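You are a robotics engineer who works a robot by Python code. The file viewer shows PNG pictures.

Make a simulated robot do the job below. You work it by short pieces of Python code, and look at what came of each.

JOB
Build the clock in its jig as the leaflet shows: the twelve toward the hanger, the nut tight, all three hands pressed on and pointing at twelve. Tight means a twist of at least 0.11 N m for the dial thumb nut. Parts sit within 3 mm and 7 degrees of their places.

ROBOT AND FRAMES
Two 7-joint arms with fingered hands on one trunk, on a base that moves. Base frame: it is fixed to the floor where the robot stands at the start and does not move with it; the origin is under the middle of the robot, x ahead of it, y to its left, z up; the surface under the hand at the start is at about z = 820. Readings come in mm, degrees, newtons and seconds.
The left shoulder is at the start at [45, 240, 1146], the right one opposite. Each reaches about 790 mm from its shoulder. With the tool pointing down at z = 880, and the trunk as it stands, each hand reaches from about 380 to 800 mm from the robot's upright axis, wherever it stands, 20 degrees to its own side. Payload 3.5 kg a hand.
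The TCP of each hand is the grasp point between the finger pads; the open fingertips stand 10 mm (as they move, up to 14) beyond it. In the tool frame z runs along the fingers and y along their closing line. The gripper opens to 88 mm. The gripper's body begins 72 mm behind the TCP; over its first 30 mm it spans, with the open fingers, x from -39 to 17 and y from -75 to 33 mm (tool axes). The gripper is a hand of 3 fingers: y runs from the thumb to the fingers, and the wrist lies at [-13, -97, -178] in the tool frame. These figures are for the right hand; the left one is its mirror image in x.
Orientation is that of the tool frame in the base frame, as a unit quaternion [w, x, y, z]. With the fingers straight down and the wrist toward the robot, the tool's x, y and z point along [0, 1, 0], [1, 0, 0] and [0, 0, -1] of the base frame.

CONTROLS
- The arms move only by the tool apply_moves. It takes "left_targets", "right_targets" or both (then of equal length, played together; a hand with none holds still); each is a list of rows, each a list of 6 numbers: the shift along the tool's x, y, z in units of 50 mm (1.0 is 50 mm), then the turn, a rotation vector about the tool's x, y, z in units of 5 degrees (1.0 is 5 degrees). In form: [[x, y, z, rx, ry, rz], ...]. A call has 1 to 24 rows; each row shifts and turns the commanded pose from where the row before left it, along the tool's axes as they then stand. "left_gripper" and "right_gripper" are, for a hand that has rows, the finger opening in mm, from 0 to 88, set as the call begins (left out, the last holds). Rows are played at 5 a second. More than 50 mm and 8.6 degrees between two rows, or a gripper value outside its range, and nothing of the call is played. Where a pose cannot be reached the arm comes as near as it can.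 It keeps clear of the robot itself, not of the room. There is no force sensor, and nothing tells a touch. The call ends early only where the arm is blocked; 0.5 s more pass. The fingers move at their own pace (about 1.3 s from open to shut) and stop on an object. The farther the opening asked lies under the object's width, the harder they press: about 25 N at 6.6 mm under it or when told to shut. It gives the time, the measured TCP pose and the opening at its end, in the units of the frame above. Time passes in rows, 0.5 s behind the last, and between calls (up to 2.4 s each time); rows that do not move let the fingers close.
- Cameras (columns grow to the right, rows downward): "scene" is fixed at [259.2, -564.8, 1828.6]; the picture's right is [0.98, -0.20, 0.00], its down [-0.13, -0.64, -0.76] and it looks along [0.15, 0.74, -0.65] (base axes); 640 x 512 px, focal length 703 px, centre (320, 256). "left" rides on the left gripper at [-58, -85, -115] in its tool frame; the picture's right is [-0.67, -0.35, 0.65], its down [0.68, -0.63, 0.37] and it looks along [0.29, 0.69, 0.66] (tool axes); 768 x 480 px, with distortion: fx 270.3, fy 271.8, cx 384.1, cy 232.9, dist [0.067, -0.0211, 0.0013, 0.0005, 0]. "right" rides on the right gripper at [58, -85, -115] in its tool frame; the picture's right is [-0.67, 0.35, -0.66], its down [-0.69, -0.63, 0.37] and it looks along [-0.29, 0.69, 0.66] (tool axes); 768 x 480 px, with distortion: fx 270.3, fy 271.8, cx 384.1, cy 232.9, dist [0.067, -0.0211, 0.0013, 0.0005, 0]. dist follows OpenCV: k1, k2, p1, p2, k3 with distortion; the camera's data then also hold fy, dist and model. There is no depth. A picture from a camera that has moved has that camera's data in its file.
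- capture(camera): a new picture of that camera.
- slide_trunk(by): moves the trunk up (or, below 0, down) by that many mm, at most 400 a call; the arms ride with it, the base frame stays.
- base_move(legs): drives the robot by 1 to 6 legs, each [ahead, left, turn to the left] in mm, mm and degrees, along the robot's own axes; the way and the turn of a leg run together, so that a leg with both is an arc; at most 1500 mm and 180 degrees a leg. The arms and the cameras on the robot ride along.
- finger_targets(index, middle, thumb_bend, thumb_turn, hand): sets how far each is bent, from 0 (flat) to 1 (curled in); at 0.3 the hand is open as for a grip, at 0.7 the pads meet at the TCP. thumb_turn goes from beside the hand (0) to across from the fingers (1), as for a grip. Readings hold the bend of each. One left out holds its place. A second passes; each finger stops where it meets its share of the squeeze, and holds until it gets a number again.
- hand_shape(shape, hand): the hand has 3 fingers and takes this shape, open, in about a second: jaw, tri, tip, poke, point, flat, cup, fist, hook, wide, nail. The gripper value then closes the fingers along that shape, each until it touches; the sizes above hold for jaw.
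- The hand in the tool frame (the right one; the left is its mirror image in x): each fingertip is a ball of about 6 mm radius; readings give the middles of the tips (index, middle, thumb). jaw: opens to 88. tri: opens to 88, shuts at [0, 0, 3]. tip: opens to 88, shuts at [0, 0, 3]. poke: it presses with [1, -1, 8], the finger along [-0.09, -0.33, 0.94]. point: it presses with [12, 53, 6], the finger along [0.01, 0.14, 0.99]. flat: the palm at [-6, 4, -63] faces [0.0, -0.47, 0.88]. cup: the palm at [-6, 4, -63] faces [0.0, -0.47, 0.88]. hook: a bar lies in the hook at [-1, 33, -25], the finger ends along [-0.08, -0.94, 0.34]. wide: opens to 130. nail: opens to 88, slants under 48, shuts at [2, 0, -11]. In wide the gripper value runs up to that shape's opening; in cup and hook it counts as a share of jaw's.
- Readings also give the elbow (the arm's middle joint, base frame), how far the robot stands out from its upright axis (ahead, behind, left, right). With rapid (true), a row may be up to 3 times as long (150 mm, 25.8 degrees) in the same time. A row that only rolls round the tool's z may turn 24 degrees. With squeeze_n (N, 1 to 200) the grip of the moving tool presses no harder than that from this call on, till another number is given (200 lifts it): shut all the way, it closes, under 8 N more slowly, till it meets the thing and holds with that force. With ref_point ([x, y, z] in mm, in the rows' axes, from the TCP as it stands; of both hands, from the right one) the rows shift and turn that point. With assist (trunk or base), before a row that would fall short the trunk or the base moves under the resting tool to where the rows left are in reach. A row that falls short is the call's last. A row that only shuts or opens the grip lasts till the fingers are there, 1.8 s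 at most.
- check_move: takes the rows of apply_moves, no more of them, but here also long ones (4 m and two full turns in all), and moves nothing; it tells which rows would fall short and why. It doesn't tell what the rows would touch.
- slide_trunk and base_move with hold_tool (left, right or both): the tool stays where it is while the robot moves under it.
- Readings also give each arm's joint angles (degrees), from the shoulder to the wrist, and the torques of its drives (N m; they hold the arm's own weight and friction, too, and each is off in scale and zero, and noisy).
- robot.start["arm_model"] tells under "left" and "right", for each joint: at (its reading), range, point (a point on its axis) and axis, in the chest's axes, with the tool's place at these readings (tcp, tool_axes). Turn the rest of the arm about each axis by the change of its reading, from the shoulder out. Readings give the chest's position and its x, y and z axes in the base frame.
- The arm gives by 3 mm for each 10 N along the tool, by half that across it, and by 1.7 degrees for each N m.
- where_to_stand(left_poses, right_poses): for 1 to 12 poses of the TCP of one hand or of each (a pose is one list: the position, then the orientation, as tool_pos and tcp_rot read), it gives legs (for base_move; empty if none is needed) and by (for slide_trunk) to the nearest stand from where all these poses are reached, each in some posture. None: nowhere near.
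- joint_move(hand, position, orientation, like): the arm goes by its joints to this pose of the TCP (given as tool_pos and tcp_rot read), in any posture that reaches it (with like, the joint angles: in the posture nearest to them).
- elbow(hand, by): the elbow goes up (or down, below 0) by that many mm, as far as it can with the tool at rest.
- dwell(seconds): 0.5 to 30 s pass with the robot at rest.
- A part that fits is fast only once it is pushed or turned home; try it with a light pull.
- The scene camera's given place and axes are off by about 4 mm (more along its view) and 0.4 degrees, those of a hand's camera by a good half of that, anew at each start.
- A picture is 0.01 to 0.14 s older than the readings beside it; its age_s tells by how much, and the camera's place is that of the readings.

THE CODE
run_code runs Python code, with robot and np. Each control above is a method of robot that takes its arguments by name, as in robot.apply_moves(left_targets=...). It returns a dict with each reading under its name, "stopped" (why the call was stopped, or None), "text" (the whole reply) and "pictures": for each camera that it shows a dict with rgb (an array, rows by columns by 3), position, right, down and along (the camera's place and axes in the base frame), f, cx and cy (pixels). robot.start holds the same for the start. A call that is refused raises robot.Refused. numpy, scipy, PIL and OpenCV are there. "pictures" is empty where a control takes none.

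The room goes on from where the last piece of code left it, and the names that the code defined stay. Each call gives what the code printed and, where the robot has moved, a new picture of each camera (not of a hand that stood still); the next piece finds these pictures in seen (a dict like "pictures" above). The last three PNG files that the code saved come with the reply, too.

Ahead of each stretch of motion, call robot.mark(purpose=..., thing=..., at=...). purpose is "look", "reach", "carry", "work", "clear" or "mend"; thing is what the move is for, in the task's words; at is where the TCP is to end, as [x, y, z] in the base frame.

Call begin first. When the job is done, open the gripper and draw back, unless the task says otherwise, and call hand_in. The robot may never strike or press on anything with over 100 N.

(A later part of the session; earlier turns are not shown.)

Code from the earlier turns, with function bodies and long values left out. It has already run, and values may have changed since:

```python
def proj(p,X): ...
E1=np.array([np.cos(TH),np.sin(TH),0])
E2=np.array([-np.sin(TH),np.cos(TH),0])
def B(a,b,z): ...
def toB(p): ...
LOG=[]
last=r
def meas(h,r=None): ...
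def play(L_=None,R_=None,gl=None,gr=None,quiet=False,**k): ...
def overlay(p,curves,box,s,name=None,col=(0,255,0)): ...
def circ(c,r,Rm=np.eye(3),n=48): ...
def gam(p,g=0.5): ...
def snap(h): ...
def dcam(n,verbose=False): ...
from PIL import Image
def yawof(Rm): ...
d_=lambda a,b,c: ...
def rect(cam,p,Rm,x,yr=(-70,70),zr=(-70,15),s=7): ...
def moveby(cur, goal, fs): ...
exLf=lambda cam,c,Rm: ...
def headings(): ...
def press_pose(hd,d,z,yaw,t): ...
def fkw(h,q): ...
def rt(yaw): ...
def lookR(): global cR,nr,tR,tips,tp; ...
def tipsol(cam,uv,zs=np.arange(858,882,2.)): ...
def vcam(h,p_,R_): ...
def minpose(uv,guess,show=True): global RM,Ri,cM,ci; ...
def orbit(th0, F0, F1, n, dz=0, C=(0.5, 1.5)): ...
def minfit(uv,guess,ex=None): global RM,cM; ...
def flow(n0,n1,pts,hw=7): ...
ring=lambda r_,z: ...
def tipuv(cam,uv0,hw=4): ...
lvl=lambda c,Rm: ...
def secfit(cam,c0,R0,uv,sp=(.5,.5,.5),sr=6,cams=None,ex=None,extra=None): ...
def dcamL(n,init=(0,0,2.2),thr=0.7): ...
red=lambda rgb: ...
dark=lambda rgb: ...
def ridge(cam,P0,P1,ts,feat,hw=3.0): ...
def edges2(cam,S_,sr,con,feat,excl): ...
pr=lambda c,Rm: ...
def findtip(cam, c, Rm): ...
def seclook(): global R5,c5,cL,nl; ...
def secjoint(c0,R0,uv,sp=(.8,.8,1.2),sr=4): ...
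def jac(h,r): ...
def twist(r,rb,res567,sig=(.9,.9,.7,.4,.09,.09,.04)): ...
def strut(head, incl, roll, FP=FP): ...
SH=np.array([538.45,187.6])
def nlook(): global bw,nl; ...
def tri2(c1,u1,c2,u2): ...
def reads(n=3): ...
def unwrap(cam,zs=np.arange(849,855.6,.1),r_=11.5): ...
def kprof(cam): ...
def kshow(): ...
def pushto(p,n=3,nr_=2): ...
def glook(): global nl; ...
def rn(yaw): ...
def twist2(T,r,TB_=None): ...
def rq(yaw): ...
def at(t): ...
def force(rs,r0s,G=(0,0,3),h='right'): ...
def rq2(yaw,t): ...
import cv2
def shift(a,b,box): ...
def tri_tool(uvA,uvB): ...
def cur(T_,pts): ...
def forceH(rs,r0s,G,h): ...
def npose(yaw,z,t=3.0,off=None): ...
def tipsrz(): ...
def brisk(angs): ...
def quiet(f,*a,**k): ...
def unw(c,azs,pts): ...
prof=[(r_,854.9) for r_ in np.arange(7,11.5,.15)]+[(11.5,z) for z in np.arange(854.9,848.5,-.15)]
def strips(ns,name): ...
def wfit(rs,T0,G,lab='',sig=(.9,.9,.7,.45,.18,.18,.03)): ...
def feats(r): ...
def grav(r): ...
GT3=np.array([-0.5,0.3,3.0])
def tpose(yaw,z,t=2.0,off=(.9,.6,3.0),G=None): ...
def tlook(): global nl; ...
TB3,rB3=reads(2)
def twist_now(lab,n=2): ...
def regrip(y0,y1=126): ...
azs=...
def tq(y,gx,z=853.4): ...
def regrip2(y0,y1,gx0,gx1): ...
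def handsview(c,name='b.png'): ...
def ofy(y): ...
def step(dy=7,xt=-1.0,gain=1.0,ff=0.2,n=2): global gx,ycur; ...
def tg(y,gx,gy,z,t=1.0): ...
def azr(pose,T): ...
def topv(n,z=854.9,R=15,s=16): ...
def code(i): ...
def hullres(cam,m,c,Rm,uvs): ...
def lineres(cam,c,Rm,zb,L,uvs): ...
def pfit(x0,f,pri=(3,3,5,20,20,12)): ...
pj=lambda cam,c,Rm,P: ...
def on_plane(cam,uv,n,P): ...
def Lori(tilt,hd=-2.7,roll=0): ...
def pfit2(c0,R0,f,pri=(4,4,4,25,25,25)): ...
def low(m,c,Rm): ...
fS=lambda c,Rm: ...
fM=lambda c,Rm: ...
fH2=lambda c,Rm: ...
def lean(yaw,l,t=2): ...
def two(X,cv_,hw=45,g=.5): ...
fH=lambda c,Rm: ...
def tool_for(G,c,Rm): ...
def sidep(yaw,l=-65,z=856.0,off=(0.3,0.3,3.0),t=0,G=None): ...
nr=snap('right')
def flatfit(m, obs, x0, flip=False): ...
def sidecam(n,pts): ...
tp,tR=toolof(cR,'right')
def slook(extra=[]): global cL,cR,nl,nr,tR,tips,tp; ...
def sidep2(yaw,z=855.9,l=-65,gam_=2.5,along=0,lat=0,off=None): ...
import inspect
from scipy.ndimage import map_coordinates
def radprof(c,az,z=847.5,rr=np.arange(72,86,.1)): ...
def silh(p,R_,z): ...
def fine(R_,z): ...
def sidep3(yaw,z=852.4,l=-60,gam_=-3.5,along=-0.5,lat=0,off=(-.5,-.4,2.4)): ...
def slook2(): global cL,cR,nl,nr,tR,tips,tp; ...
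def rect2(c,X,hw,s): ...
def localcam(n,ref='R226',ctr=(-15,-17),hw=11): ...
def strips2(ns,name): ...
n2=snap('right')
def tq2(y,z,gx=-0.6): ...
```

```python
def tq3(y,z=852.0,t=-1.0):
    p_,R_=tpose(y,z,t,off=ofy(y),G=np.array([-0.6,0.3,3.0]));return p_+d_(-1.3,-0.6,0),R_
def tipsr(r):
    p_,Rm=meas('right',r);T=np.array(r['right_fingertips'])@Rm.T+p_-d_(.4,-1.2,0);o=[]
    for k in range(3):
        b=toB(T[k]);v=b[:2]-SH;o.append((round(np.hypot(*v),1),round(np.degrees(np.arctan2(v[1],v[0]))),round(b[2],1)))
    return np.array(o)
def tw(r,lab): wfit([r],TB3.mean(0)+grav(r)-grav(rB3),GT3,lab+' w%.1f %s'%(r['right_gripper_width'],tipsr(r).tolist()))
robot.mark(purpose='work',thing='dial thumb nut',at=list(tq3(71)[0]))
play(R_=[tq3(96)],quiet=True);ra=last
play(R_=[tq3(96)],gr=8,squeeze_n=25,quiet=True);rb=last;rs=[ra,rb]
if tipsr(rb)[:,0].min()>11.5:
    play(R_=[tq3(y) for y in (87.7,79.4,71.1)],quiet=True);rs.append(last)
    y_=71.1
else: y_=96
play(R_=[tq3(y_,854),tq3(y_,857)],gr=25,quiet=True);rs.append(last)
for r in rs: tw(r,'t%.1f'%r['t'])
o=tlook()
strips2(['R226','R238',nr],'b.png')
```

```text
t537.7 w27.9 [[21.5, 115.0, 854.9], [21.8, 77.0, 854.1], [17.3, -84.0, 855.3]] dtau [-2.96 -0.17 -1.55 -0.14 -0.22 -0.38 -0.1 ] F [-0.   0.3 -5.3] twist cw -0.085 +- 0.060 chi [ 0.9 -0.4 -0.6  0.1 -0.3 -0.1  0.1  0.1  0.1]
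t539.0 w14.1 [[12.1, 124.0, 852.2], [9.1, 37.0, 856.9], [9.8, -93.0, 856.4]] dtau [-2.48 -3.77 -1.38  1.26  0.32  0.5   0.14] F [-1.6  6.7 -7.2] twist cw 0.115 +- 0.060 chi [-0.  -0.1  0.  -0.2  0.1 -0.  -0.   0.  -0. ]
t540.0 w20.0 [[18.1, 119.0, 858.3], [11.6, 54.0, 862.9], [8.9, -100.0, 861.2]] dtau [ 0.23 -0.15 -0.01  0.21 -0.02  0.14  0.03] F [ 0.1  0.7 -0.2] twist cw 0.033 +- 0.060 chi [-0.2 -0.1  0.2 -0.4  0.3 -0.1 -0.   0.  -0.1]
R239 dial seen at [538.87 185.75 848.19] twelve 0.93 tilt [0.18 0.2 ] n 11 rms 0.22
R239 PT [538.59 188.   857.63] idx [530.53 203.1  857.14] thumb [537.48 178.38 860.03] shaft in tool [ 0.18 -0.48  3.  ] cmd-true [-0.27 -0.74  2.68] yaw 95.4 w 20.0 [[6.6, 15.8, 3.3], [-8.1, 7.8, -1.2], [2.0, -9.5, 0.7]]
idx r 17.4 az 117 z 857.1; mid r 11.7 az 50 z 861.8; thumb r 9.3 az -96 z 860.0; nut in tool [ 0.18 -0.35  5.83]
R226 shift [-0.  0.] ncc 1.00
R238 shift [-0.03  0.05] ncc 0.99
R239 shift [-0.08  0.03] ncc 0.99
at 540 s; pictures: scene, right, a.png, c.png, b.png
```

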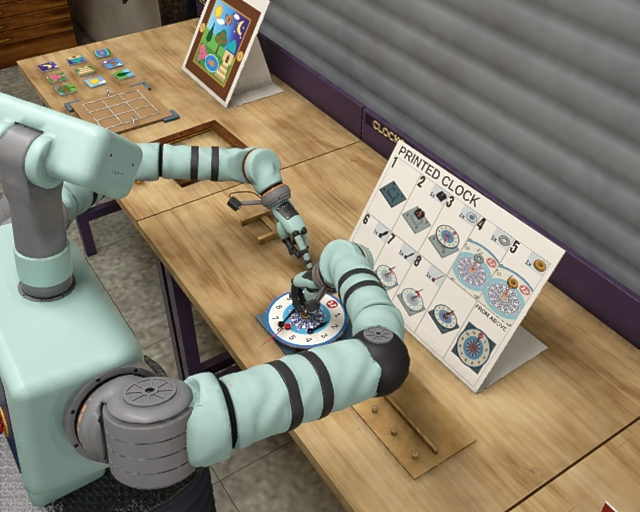

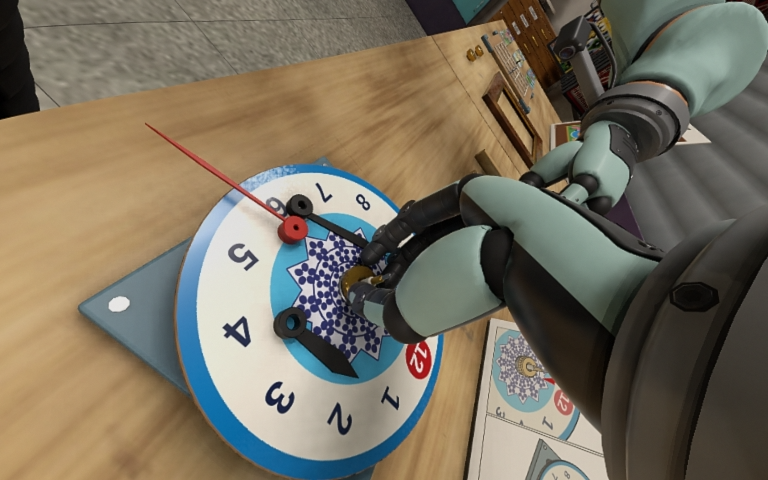

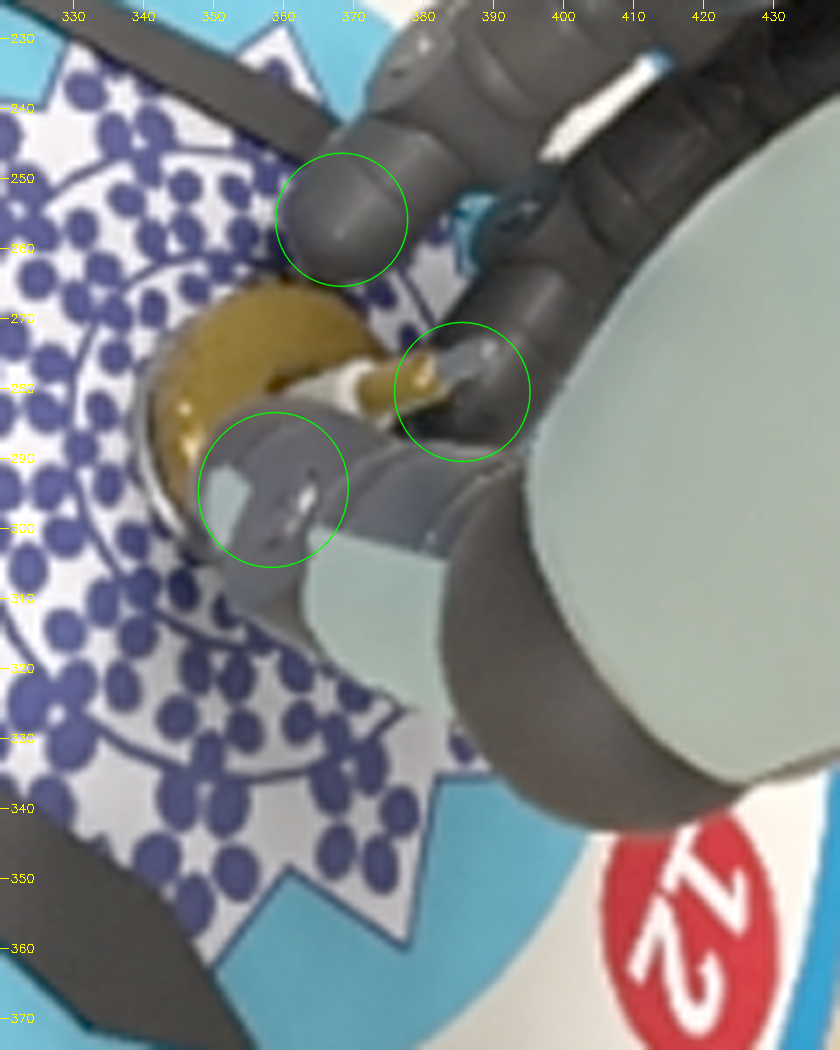

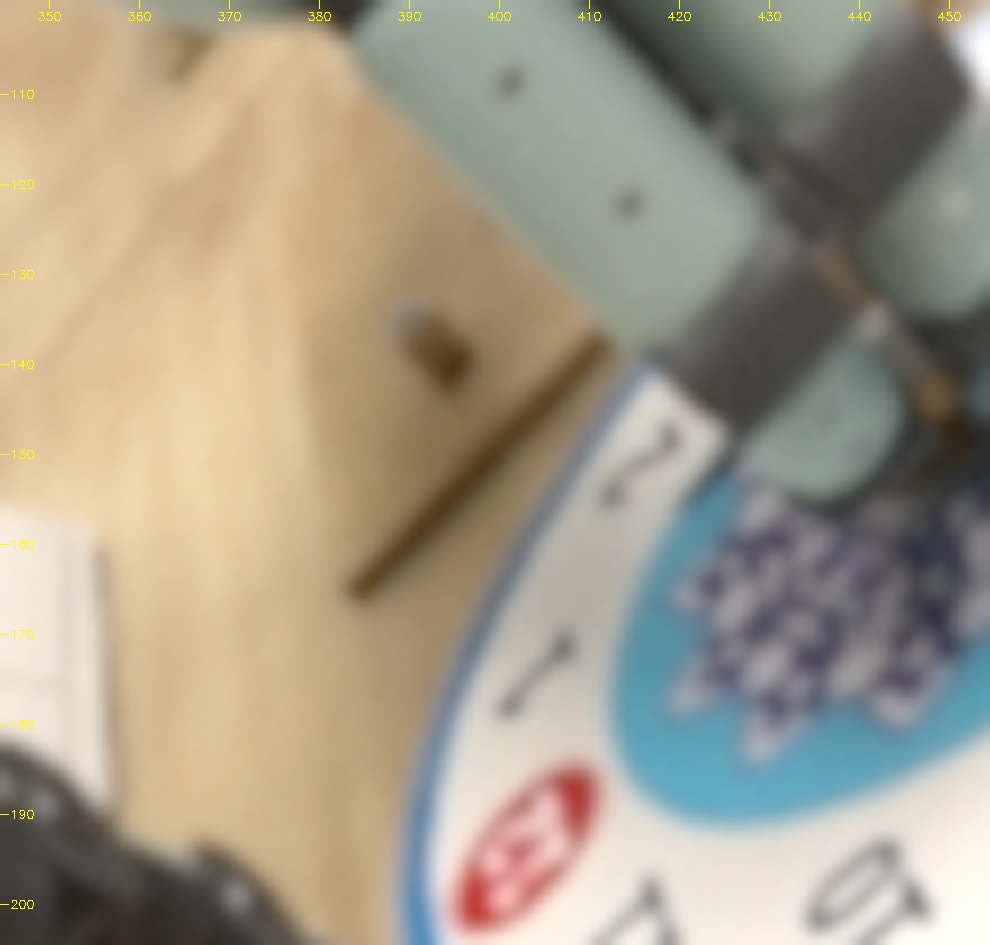

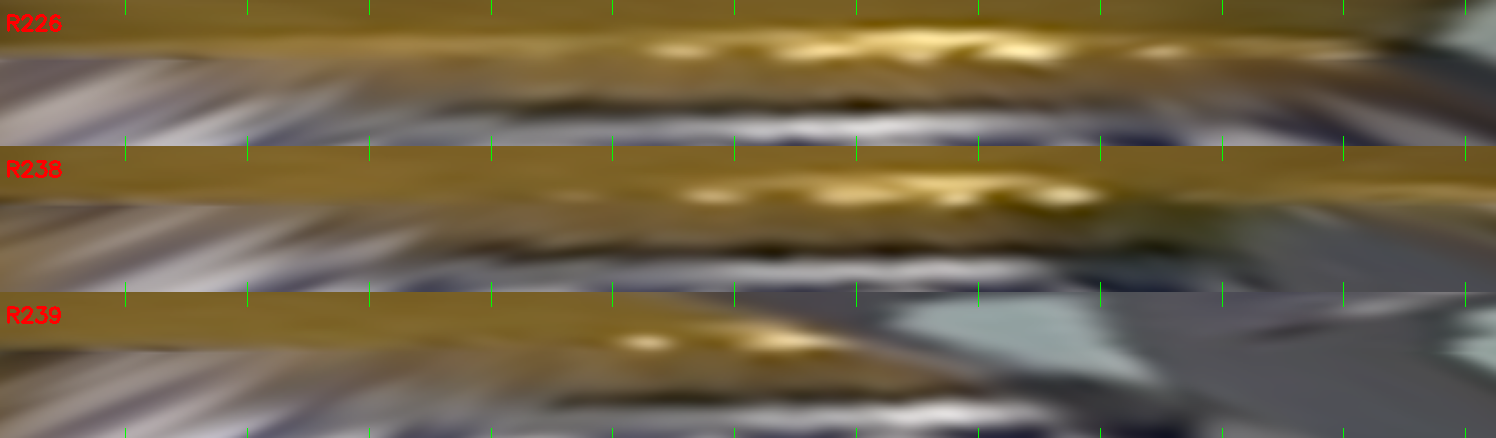

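```python
ims=[]
for n in ('R224','R226','R234','R235','R236','R238','R239'):
    c=quiet(localcam,n) if n!='R234' else quiet(dcam,n);uv=proj(c,B(*SH,858))[0].astype(int)
    im=overlay(gam(c,.65),[circ(B(*SH,854.0),11.5),circ(B(*SH,863.2),3),circ(B(*SH,870.7),2),circ(B(*SH,878),1),circ(B(*SH,847.6),11)],(uv[0]-28,uv[1]-26,uv[0]+27,uv[1]+29),9)
    cv2.putText(im,n,(380,480),0,.9,(255,0,0),2);ims.append(im);_=dcam(n)
ims.append(np.zeros_like(ims[0]))
Image.fromarray(np.vstack([np.hstack(ims[:4]),np.hstack(ims[4:])])).save('a.png')
```

```text
R224 dial seen at [538.08 186.57 848.96] twelve 0.32 tilt [ 0.35 -0.01] n 10 rms 0.20
R226 dial seen at [537.85 186.1  848.78] twelve 0.16 tilt [0.32 0.33] n 12 rms 0.32
R234 dial seen at [539.46 186.14 847.25] twelve 0.82 tilt [0.28 0.06] n 11 rms 0.15
R235 dial seen at [540.02 185.92 849.6 ] twelve 0.92 tilt [0.13 0.23] n 7 rms 0.75
R236 dial seen at [539.21 185.74 848.82] twelve -0.11 tilt [0.16 0.29] n 11 rms 0.22
R238 dial seen at [539.58 185.53 848.85] twelve -0.18 tilt [0.26 0.31] n 9 rms 0.24
R239 dial seen at [538.87 185.75 848.19] twelve 0.93 tilt [0.18 0.2 ] n 11 rms 0.22
at 540 s; pictures: a.png
```

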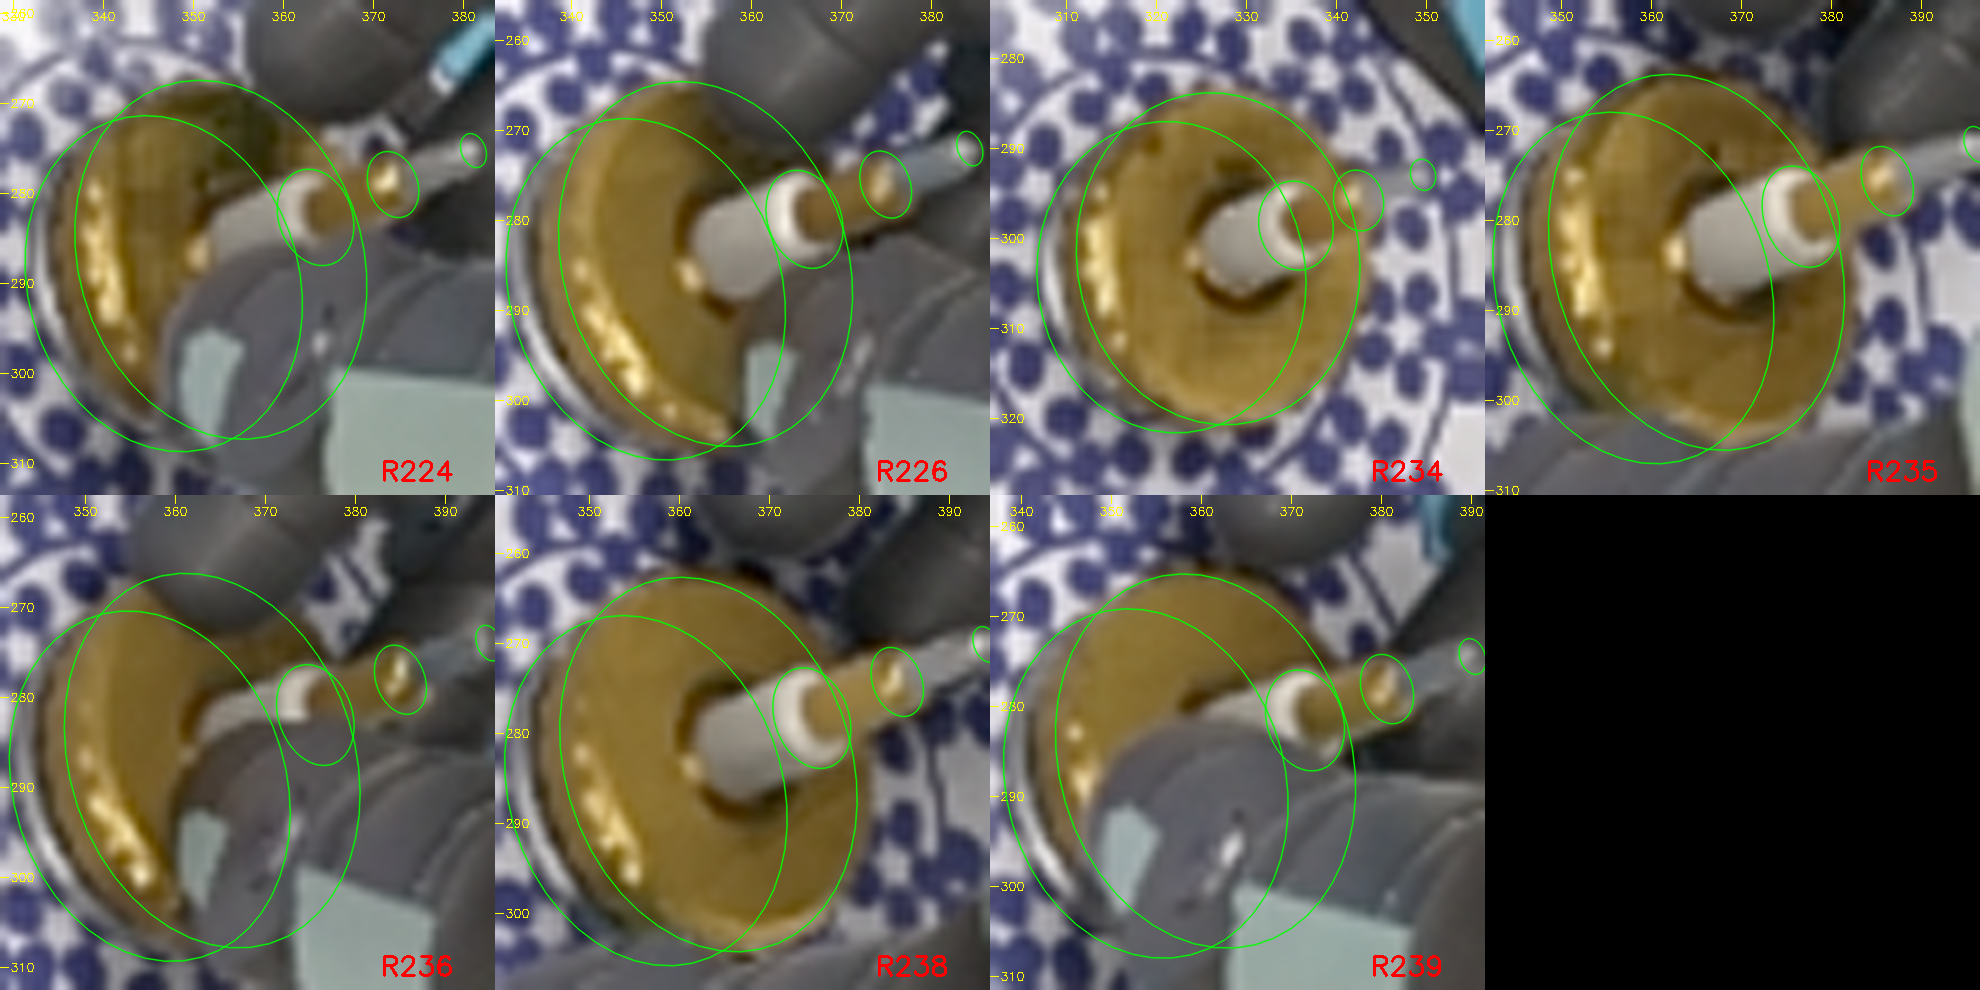

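```python
for i in list(range(255,len(LOG))):
    r=LOG[i]
    if r['right_shape']!='tri':continue
    p_,Rm=meas('right',r)
    if p_[2]>866:continue
    nt=Rm.T@(B(*SH,854.9)+d_(.4,-1.2,0)-p_)
    print(i,r['t'],'y%.0f'%yawof(Rm),'t%.1f'%np.degrees(np.arcsin(Rm[2,1])),'w',r['right_gripper_width'],'nut',nt.round(1),r['right_fingertips'],r['right_bend'],'chest z',r['chest position'][2])
```

```text
58 416.5 y117 t1.2 w 22.5 nut [0.  1.5 2.9] [[7.7, 18.0, 4.3], [-8.4, 18.0, 3.2], [-0.1, -19.7, 3.0]] [0.58, 0.59, 0.6, 1.0] chest z 1149.0
259 417.0 y117 t1.1 w 23.4 nut [0.  1.7 3. ] [[7.7, 18.0, 4.3], [-8.4, 19.2, 2.7], [-0.1, -19.7, 3.0]] [0.58, 0.58, 0.59, 1.0] chest z 1149.0
260 418.7 y117 t1.1 w 14.1 nut [-0.7  0.5  5.2] [[7.8, 13.2, 4.5], [-8.3, 13.2, 2.9], [0.0, -14.1, 2.6]] [0.63, 0.64, 0.63, 1.0] chest z 1149.0
261 420.4 y111 t1.3 w 11.7 nut [-0.9  0.   3.4] [[8.8, 11.7, 4.1], [-9.8, 12.7, 2.4], [-1.0, -13.2, 1.7]] [0.63, 0.63, 0.64, 1.0] chest z 1150.4
262 420.9 y111 t1.3 w 11.6 nut [-0.8 -0.3  3.4] [[8.4, 12.3, 4.4], [-6.2, 14.0, 2.6], [-0.9, -13.7, 2.1]] [0.63, 0.63, 0.63, 1.0] chest z 1150.4
263 421.9 y101 t1.2 w 12.4 nut [-1.3 -0.   3.1] [[6.8, 13.6, 4.1], [-7.9, 13.7, 2.6], [-0.9, -13.7, 2.1]] [0.63, 0.63, 0.63, 1.0] chest z 1150.4
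264 422.4 y101 t1.2 w 12.4 nut [-1.3 -0.   3.1] [[6.8, 13.6, 4.1], [-8.5, 12.7, 2.7], [-0.2, -13.5, 2.2]] [0.63, 0.63, 0.63, 1.0] chest z 1150.4
265 423.4 y90 t1.1 w 12.2 nut [-0.9  0.1  4.1] [[6.8, 13.6, 4.1], [-7.8, 13.7, 2.5], [-1.1, -14.4, 1.3]] [0.63, 0.63, 0.63, 1.0] chest z 1150.4
266 423.9 y90 t1.1 w 12.2 nut [-0.7  0.1  4. ] [[6.8, 13.6, 4.1], [-7.3, 13.8, 2.8], [-0.6, -13.7, 2.7]] [0.63, 0.63, 0.64, 1.0] chest z 1150.4
267 427.4 y126 t1.1 w 24.0 nut [0.  0.1 3.5] [[6.7, 18.0, 2.8], [-7.0, 18.3, 2.6], [0.5, -19.2, 3.3]] [0.59, 0.59, 0.59, 1.0] chest z 1148.0
268 428.7 y126 t1.2 w 14.0 nut [-1.   2.1  3.2] [[7.9, 14.4, 3.6], [-9.2, 13.1, 3.3], [0.2, -13.3, 2.5]] [0.63, 0.64, 0.63, 1.0] chest z 1148.0
269 430.2 y104 t1.2 w 13.0 nut [1.2 0.7 3.2] [[8.1, 13.2, 3.5], [-8.5, 11.2, 3.0], [-4.3, -12.6, 2.3]] [0.64, 0.65, 0.63, 1.0] chest z 1149.4
270 430.7 y104 t1.2 w 12.9 nut [1.2 0.  4.4] [[6.9, 14.3, 2.4], [-8.5, 10.8, 3.1], [-2.1, -13.1, 1.9]] [0.63, 0.66, 0.63, 1.0] chest z 1147.9
271 431.9 y91 t1.2 w 13.0 nut [0.5 1.  3.7] [[6.9, 14.3, 2.4], [-8.5, 12.1, 3.3], [-3.3, -12.5, 2.6]] [0.63, 0.65, 0.63, 1.0] chest z 1147.5
272 432.4 y91 t1.2 w 13.0 nut [0.8 1.  3.7] [[7.6, 12.6, 3.7], [-8.5, 12.1, 3.3], [-2.2, -13.0, 2.1]] [0.64, 0.65, 0.63, 1.0] chest z 1147.5
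273 434.1 y129 t1.2 w 25.7 nut [-1.7  0.7  3.5] [[6.6, 18.5, 3.1], [-7.9, 17.9, 4.4], [-0.1, -19.0, 2.0]] [0.58, 0.59, 0.58, 1.0] chest z 1148.8
274 436.1 y129 t1.1 w 15.2 nut [-2.3  0.5  3.1] [[8.3, 11.7, 2.6], [-5.6, 14.2, 2.7], [0.6, -13.7, 2.2]] [0.66, 0.63, 0.61, 1.0] chest z 1147.9
275 437.4 y114 t1.3 w 14.7 nut [-2.9  0.6  3.7] [[7.5, 12.1, 2.7], [-8.7, 14.0, 2.6], [-2.1, -13.2, 0.5]] [0.66, 0.63, 0.61, 1.0] chest z 1148.8
276 437.9 y114 t1.2 w 14.4 nut [1.6 0.5 3.7] [[7.9, 13.9, 1.9], [-7.7, 10.6, 2.6], [0.8, -13.2, 1.4]] [0.62, 0.66, 0.61, 1.0] chest z 1149.3
277 438.7 y109 t1.1 w 14.6 nut [2.1 0.6 3.7] [[6.0, 14.9, 3.1], [-7.0, 11.5, 1.8], [0.8, -13.2, 1.4]] [0.62, 0.66, 0.61, 1.0] chest z 1149.3
278 439.5 y104 t1.3 w 13.7 nut [1.5 0.5 3.6] [[8.4, 14.4, 3.2], [-6.5, 10.5, 3.0], [-0.8, -12.9, 1.0]] [0.62, 0.66, 0.61, 1.0] chest z 1149.3
279 442.1 y133 t1.2 w 24.2 nut [-4.2  1.5  4.1] [[7.3, 18.0, 3.4], [-6.6, 17.5, 2.8], [0.5, -19.5, 2.3]] [0.59, 0.59, 0.59, 1.0] chest z 1149.5
280 444.4 y129 t1.2 w 9.9 nut [-5.7  0.   6.8] [[7.0, 4.6, 1.6], [-8.4, 12.9, 2.2], [1.9, -3.8, 0.9]] [0.71, 0.65, 0.67, 1.0] chest z 1150.3
281 444.9 y129 t1.1 w 9.8 nut [-5.7  0.   6.8] [[7.0, 4.6, 1.6], [-8.4, 12.9, 2.2], [1.9, -3.8, 0.9]] [0.71, 0.65, 0.67, 1.0] chest z 1150.2
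282 446.8 y129 t1.2 w 34.7 nut [-5.2 -5.7 10.3] [[7.3, 21.2, 2.2], [-6.8, 21.0, 3.4], [3.1, -15.0, 1.2]] [0.56, 0.57, 0.5, 1.0] chest z 1151.1
284 449.5 y127 t1.2 w 27.1 nut [-0.8 -0.3  2.9] [[7.0, 18.3, 2.4], [-7.4, 20.0, 3.1], [-0.5, -19.9, 3.0]] [0.58, 0.57, 0.58, 1.0] chest z 1149.4
285 451.4 y127 t1.0 w 13.2 nut [ 0.1 -0.1  3.4] [[9.2, 12.4, 4.3], [-7.4, 13.1, 3.7], [0.5, -14.7, 2.1]] [0.63, 0.64, 0.62, 1.0] chest z 1149.4
286 452.3 y120 t1.3 w 12.6 nut [-1.  -0.3  2.6] [[7.8, 11.8, 3.6], [-7.4, 13.1, 3.7], [-1.3, -14.1, 2.5]] [0.64, 0.63, 0.62, 1.0] chest z 1149.4
287 453.2 y114 t1.1 w 12.6 nut [-0.9  0.2  2.6] [[7.7, 12.2, 4.6], [-7.4, 13.0, 3.6], [-1.8, -14.9, 1.7]] [0.64, 0.63, 0.63, 1.0] chest z 1149.4
288 454.0 y107 t1.2 w 11.7 nut [-0.8  0.   2.4] [[7.7, 12.2, 4.6], [-7.5, 12.4, 3.4], [-0.8, -14.2, 1.8]] [0.64, 0.63, 0.63, 1.0] chest z 1149.1
289 454.7 y100 t0.9 w 11.7 nut [-0.9 -0.   2.6] [[7.7, 12.2, 4.6], [-7.5, 12.4, 3.4], [-0.8, -14.2, 1.8]] [0.64, 0.63, 0.63, 1.0] chest z 1149.1
290 455.5 y92 t1.0 w 11.7 nut [-1.3  0.1  2.6] [[7.7, 12.2, 4.6], [-7.3, 14.3, 4.4], [-2.4, -13.4, 2.6]] [0.64, 0.63, 0.63, 1.0] chest z 1149.0
291 456.0 y92 t1.0 w 12.0 nut [-1.3  0.2  2.6] [[7.7, 12.2, 4.6], [-8.3, 14.1, 2.4], [-1.5, -14.3, 2.7]] [0.64, 0.63, 0.63, 1.0] chest z 1149.0
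292 456.8 y85 t1.2 w 8.3 nut [-3.8 -5.9  3.9] [[6.3, 6.7, 1.8], [-7.7, 9.4, 2.1], [10.9, 3.0, -2.7]] [0.71, 0.69, 0.73, 0.96] chest z 1148.7
293 457.3 y85 t1.2 w 9.1 nut [-3.5 -5.5  3. ] [[6.1, 6.7, 1.7], [-7.9, 10.4, 2.8], [9.4, 1.9, -2.8]] [0.7, 0.67, 0.77, 0.96] chest z 1148.7
295 461.1 y127 t1.2 w 27.9 nut [ 0.3 -0.8  5. ] [[6.6, 21.4, 2.1], [-8.1, 20.5, 3.9], [-0.3, -20.5, 3.0]] [0.57, 0.57, 0.58, 1.0] chest z 1149.0
296 462.8 y127 t1.2 w 13.5 nut [0.3 1.6 2.9] [[7.6, 11.9, 2.8], [-7.7, 13.2, 3.0], [-0.8, -13.7, 2.0]] [0.64, 0.64, 0.62, 1.0] chest z 1149.0
297 463.3 y127 t1.2 w 13.3 nut [0.4 1.6 2.9] [[7.6, 11.9, 2.8], [-7.7, 13.2, 3.0], [-0.8, -13.7, 2.0]] [0.64, 0.64, 0.62, 1.0] chest z 1149.0
298 464.1 y120 t1.1 w 13.4 nut [-1.  -0.   3.3] [[7.6, 11.9, 2.8], [-7.4, 13.1, 3.7], [-2.3, -14.6, 1.7]] [0.65, 0.64, 0.62, 1.0] chest z 1149.0
299 464.9 y114 t1.1 w 12.7 nut [-0.6  0.   3. ] [[7.6, 11.9, 2.8], [-7.9, 12.8, 2.6], [-3.8, -13.7, 2.1]] [0.64, 0.64, 0.62, 1.0] chest z 1147.9
300 465.4 y114 t1.1 w 12.8 nut [0.8 0.4 3.5] [[8.1, 13.5, 3.2], [-8.4, 12.2, 2.7], [-2.1, -13.8, 2.2]] [0.64, 0.65, 0.62, 1.0] chest z 1147.8
301 466.3 y109 t1.0 w 13.2 nut [-0.9  0.7  3.6] [[7.3, 12.3, 2.8], [-8.7, 12.3, 2.2], [1.5, -13.9, 2.0]] [0.64, 0.65, 0.63, 1.0] chest z 1147.8
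302 466.8 y109 t1.1 w 13.1 nut [-4.2 -5.3  3.2] [[4.8, 8.1, 1.4], [-7.1, 8.3, 1.7], [10.0, 3.2, -5.1]] [0.7, 0.69, 0.77, 0.97] chest z 1147.9
304 469.8 y127 t1.1 w 29.6 nut [ 2.1 -1.7  3.2] [[6.8, 19.5, 3.2], [-7.4, 20.9, 3.1], [-0.7, -20.5, 2.2]] [0.57, 0.57, 0.57, 1.0] chest z 1147.1
305 471.0 y127 t1.0 w 17.4 nut [0.6 1.5 3.4] [[7.8, 13.5, 1.9], [-7.5, 12.6, 1.9], [0.3, -13.2, 2.1]] [0.64, 0.65, 0.62, 1.0] chest z 1147.0
306 472.1 y105 t1.2 w 15.9 nut [1.1 1.1 3.1] [[7.1, 14.2, 3.0], [-7.7, 11.7, 2.5], [-4.5, -12.3, 1.4]] [0.64, 0.66, 0.62, 1.0] chest z 1147.7
307 473.1 y100 t0.9 w 15.4 nut [1.6 1.4 3.2] [[9.8, 13.3, 3.5], [-7.7, 11.7, 2.5], [-3.7, -11.5, 0.7]] [0.64, 0.66, 0.62, 1.0] chest z 1147.8
308 474.2 y91 t1.1 w 14.3 nut [1.9 1.9 2.3] [[6.5, 12.8, 2.5], [-7.4, 9.7, 0.7], [-2.7, -10.4, 1.4]] [0.64, 0.68, 0.63, 1.0] chest z 1148.7
309 474.7 y91 t1.1 w 12.4 nut [3.  0.9 4.3] [[6.0, 12.5, 2.5], [-8.5, 9.2, 1.5], [-0.9, -9.5, 0.3]] [0.64, 0.7, 0.64, 1.0] chest z 1148.7
310 479.1 y91 t2.0 w 1.6 nut [ 4.3 -4.5 10.5] [[7.4, 6.1, 2.8], [-8.2, -6.0, -4.1], [-0.8, 10.0, -6.4]] [0.7, 0.76, 0.8, 1.0] chest z 1149.4
340 533.8 y127 t1.2 w 27.5 nut [ 1.1 -0.7  2.8] [[8.1, 19.9, 3.9], [-8.1, 18.6, 3.1], [-0.5, -19.5, 1.8]] [0.57, 0.58, 0.57, 1.0] chest z 1147.4
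341 535.5 y93 t1.2 w 9.8 nut [-0.7 -0.5  5.4] [[6.7, 9.2, 2.3], [-8.0, 3.9, 0.1], [-2.7, -5.2, 0.4]] [0.69, 0.72, 0.66, 1.0] chest z 1148.0
342 537.0 y96 t1.1 w 27.0 nut [0.9 0.2 2.7] [[7.4, 18.8, 2.3], [-6.9, 19.3, 2.5], [-0.5, -21.0, 2.6]] [0.58, 0.57, 0.58, 1.0] chest z 1147.1
343 537.7 y96 t-0.7 w 27.9 nut [ 0.2 -1.5  2.5] [[7.4, 18.8, 2.3], [-6.9, 19.1, 3.1], [0.0, -18.8, 2.3]] [0.59, 0.58, 0.57, 1.0] chest z 1147.1
344 539.0 y96 t-0.7 w 14.1 nut [0.8 2.  1.3] [[6.6, 12.7, 3.8], [-7.0, 6.7, -0.8], [2.2, -7.7, -0.1]] [0.65, 0.71, 0.64, 1.0] chest z 1146.9
345 540.0 y96 t-0.8 w 20.0 nut [-0.4 -0.8  6.9] [[6.6, 15.8, 3.3], [-8.1, 7.8, -1.2], [2.0, -9.5, 0.7]] [0.61, 0.71, 0.62, 1.0] chest z 1149.6
at 540 s; pictures: none, as the robot has not moved
```

```python
print(robot.capture(camera='right')['right_fingertips'])
def tg2(y,gx,z,gy=.3):
    p_,R_=tg(y,gx,gy,z);return p_+d_(-1.3,-0.6,0),R_
robot.mark(purpose='mend',thing='dial thumb nut',at=list(tg2(100,-.7,854.7)[0]))
play(R_=[tg2(y,-.7,z) for y,z in ((97,858),(99,858.5),(102,858.5),(104,857.5),(105,856),(105,855.0))],gr=28,quiet=True)
o=tlook();tw(last,'open');print(tR.T@(B(*SH,854.8)-tp))
strips2(['R238','R239',nr],'b.png');nO=nr
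```

```text
Traceback (most recent call last):
  File "code463", line 1, in <module>
    print(robot.capture(camera='right')['right_fingertips'])
          ~~~~~~~~~~~~~~~~~~~~~~~~~~~~~^^^^^^^^^^^^^^^^^^^^
KeyError: 'right_fingertips'
at 540 s; pictures: none, as the robot has not moved
```

```python
def tg2(y,gx,z,gy=.3):
    p_,R_=tg(y,gx,gy,z);return p_+d_(-1.3,-0.6,0),R_
robot.mark(purpose='mend',thing='dial thumb nut',at=list(tg2(105,-.7,855)[0]))
play(R_=[tg2(y,-.7,z) for y,z in ((97,858),(99,858.5),(102,858.5),(104,857.5),(105,856),(105,855.0))],gr=28,quiet=True)
o=tlook();tw(last,'open');print(tR.T@(B(*SH,854.8)-tp))
strips2(['R238','R239',nr],'b.png');nO=nr
```

```text
R240 dial seen at [537.13 186.66 847.5 ] twelve 1.01 tilt [0.23 0.15] n 10 rms 0.25
R240 PT [538.2  187.06 855.18] idx [527.07 203.18 855.28] thumb [543.35 166.92 854.71] shaft in tool [-0.35  0.36  3.01] cmd-true [-0.2   0.11  3.12] yaw 104.6 w 27.1 [[6.7, 18.4, 3.3], [-8.1, 20.0, 2.6], [0.1, -20.8, 3.0]]
idx r 19.3 az 126 z 855.3; mid r 21.0 az 83 z 856.0; thumb r 21.3 az -77 z 854.7; nut in tool [-0.38  0.45  3.39]
open w27.1 [[19.6, 127.0, 856.1], [21.2, 84.0, 856.8], [20.9, -77.0, 855.4]] dtau [-0.37 -0.46  0.08 -0.24  0.05 -0.01 -0.06] F [ 0.2  0.6 -0.6] twist cw -0.058 +- 0.062 chi [ 0.3  0.2 -0.2  0.6 -0.4  0.2  0.   0.   0.1]
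[-0.38  0.45  3.39]
R238 shift [-0.03  0.05] ncc 0.99
R239 shift [-0.08  0.03] ncc 0.99
R240 shift [-0.15  0.01] ncc 0.99
at 541 s; pictures: scene, right, a.png, c.png, b.png
```

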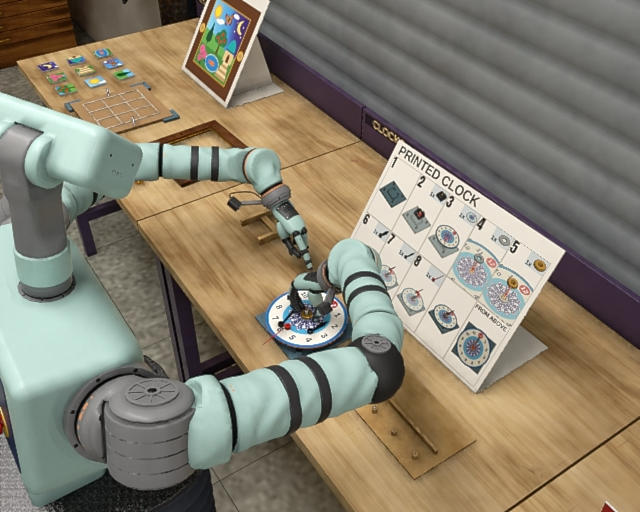

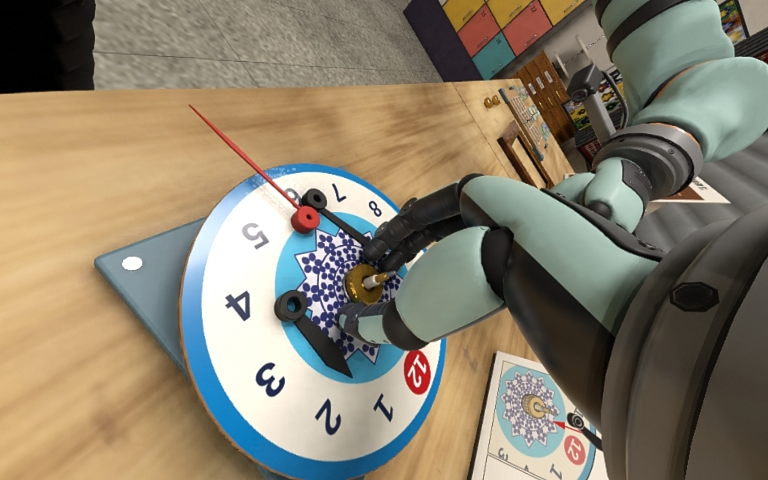

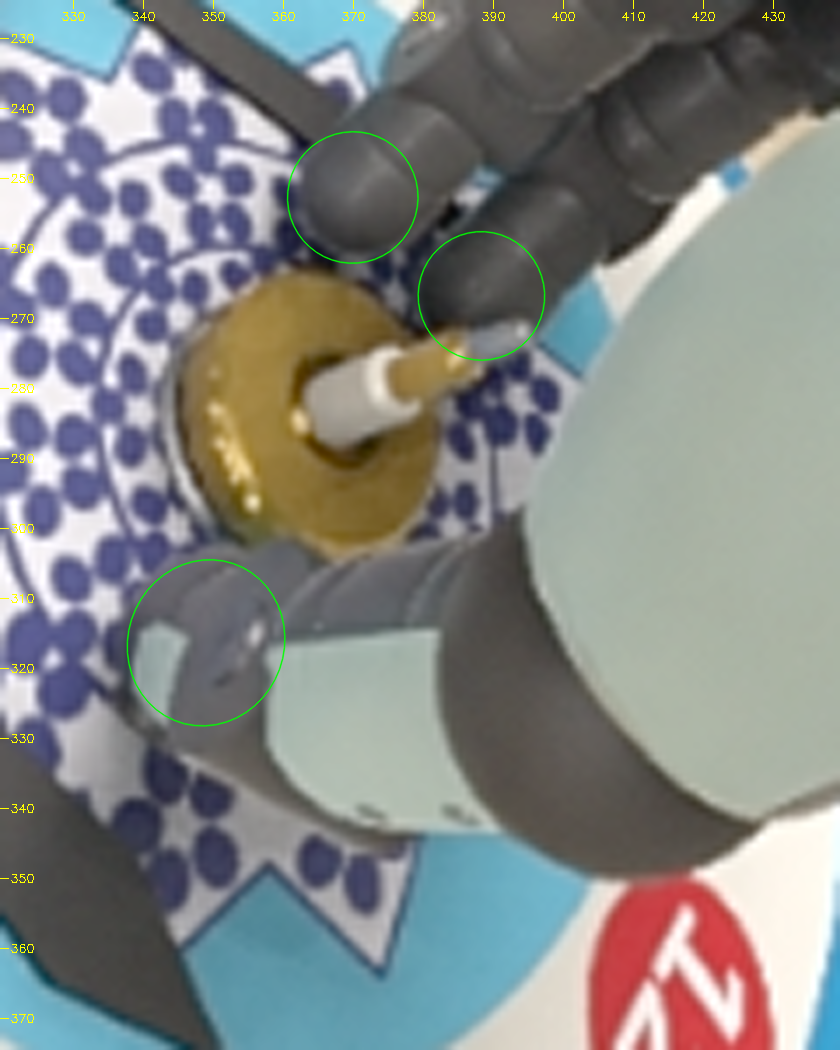

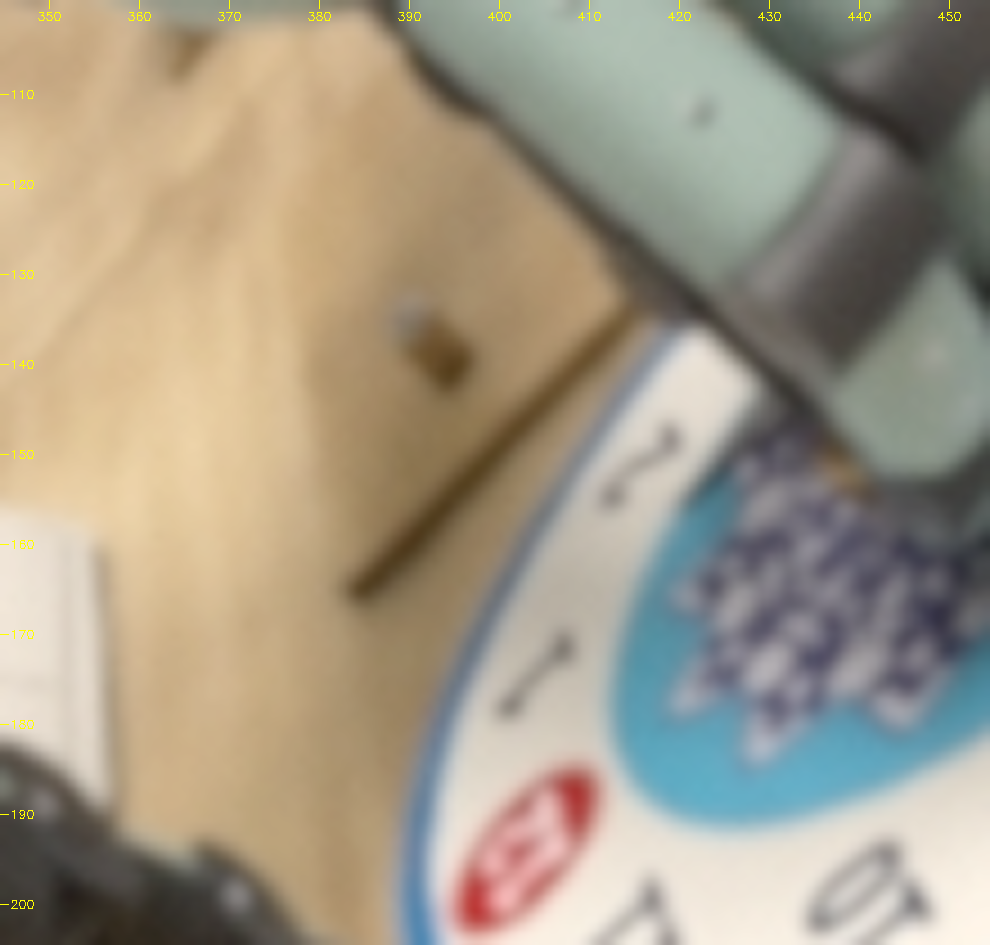

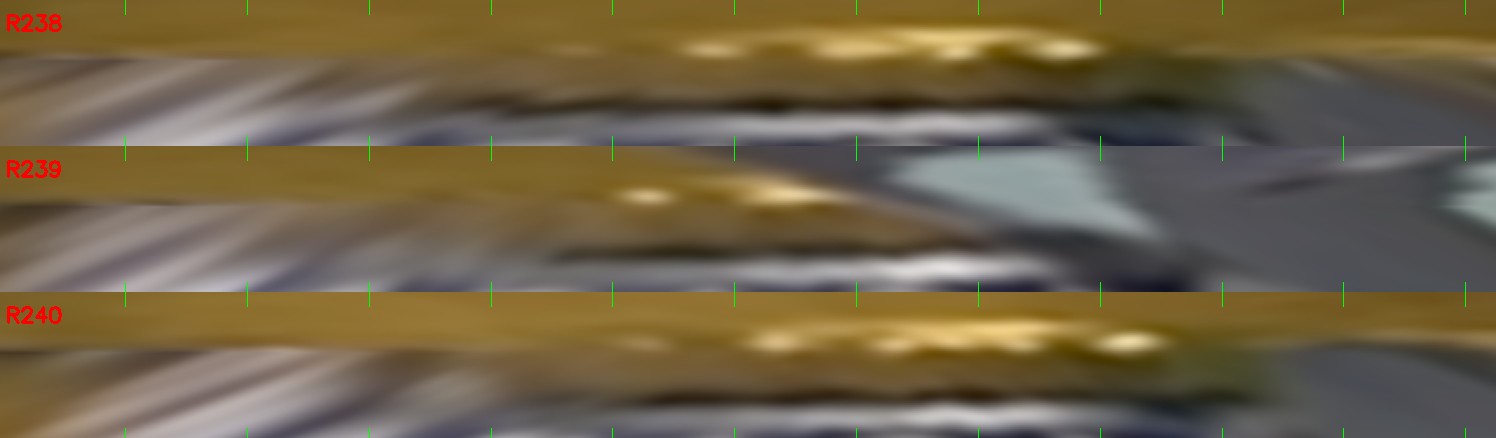

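```python
robot.mark(purpose='work',thing='dial thumb nut',at=list(tg2(77,-.7,853.4)[0]))
import io,contextlib
def qlook():
    with contextlib.redirect_stdout(io.StringIO()): o=tlook()
    g=tR.T@(B(*SH,854.8)-tp);return o,g
gx=-1.0;ycur=105.;ns_=[nO];RS=[]
play(R_=[tg2(105,gx,z) for z in (854.4,854.0,853.7,853.4)],gr=7.3,quiet=True,squeeze_n=25)
def rep(lab):
    o,g=qlook();ns_.append(nr);RS.append(last)
    wfit([last],TB3.mean(0)+grav(last)-grav(rB3),g,'%s t%.1f w%.1f %s nut %s tips %s\n   '%(lab,last['t'],last['right_gripper_width'],o.round(1).tolist(),g.round(1),last['right_fingertips']));return o,g
o,g=rep('shut')
for k in range(3):
    if not((o[:,0]>12.5).all() and (o[:,2]<856.6).all() and last['right_fingertips'][2][0]-g[0]<2.6): break
    gn=gx-np.clip((g[0]+1.0)+.2,-2,2.2)
    play(R_=[tg2(ycur-8,gn,853.4)],quiet=True);ycur-=8;gx=gn
    o,g=rep('%.0f gx %.1f'%(ycur,gx))
Image.open('a.png').save('c.png');strips2(ns_,'b.png')
```

```text
shut t543.2 w14.8 [[15.4, 136.1, 854.9], [13.9, 75.2, 855.0], [13.6, -79.6, 855.7]] nut [ 0.1 -0.1  2.9] tips [[8.2, 13.0, 3.1], [-6.7, 12.1, 3.0], [1.0, -13.6, 1.7]]
    dtau [-0.27 -1.31 -0.31  0.29  0.11  0.06  0.03] F [-0.7  1.4 -1.4] twist cw 0.023 +- 0.063 chi [-0.3  0.4  0.   0.2  0.1  0.2 -0.  -0.1 -0. ]
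97 gx -2.3 t543.9 w15.6 [[14.4, 125.8, 855.1], [14.0, 76.7, 854.2], [14.1, -82.3, 856.0]] nut [-1.2 -0.3  2.5] tips [[5.9, 12.3, 2.5], [-5.9, 12.9, 3.4], [-1.5, -14.3, 1.0]]
    dtau [-0.24 -0.25 -0.31  0.23  0.08  0.15  0.02] F [-0.2  1.1 -0.9] twist cw 0.015 +- 0.062 chi [-0.  -0.4  0.3 -0.1 -0.1 -0.2  0.   0.   0. ]
89 gx -2.3 t544.5 w15.5 [[13.8, 121.3, 856.6], [13.7, 71.9, 854.5], [14.6, -88.3, 854.8]] nut [-1.9 -0.2  2.7] tips [[5.5, 11.5, 1.2], [-5.9, 12.9, 3.4], [-2.7, -14.8, 2.2]]
    dtau [ 0.56 -0.45  0.61  0.16  0.17  0.31  0.01] F [0.  1.4 0.9] twist cw -0.004 +- 0.063 chi [ 0.  -0.1  0.1  0.2 -0.3 -0.1  0.   0.   0. ]
81 gx -1.6 t545.1 w14.2 [[14.5, 126.1, 855.6], [13.8, 63.8, 854.5], [14.0, -90.3, 854.6]] nut [-1.7 -0.2  2.6] tips [[8.5, 10.2, 2.2], [-5.9, 12.9, 3.4], [-3.6, -14.1, 2.3]]
    dtau [ 0.73 -1.81  0.43  0.52  0.07  0.6   0.11] F [ 0.2  4.2 -1.1] twist cw 0.093 +- 0.064 chi [-0.6  0.2  0.4 -0.3  0.5  0.  -0.1 -0.  -0.1]
R240 shift [-0.15  0.01] ncc 0.99
R241 shift [-0.18 -0.01] ncc 0.99
R242 shift [-0.08  0.02] ncc 0.99
R243 shift [-0.06  0.01] ncc 0.99
R244 shift [-0.05  0.03] ncc 0.98
at 545 s; pictures: scene, right, a.png, c.png, b.png
```

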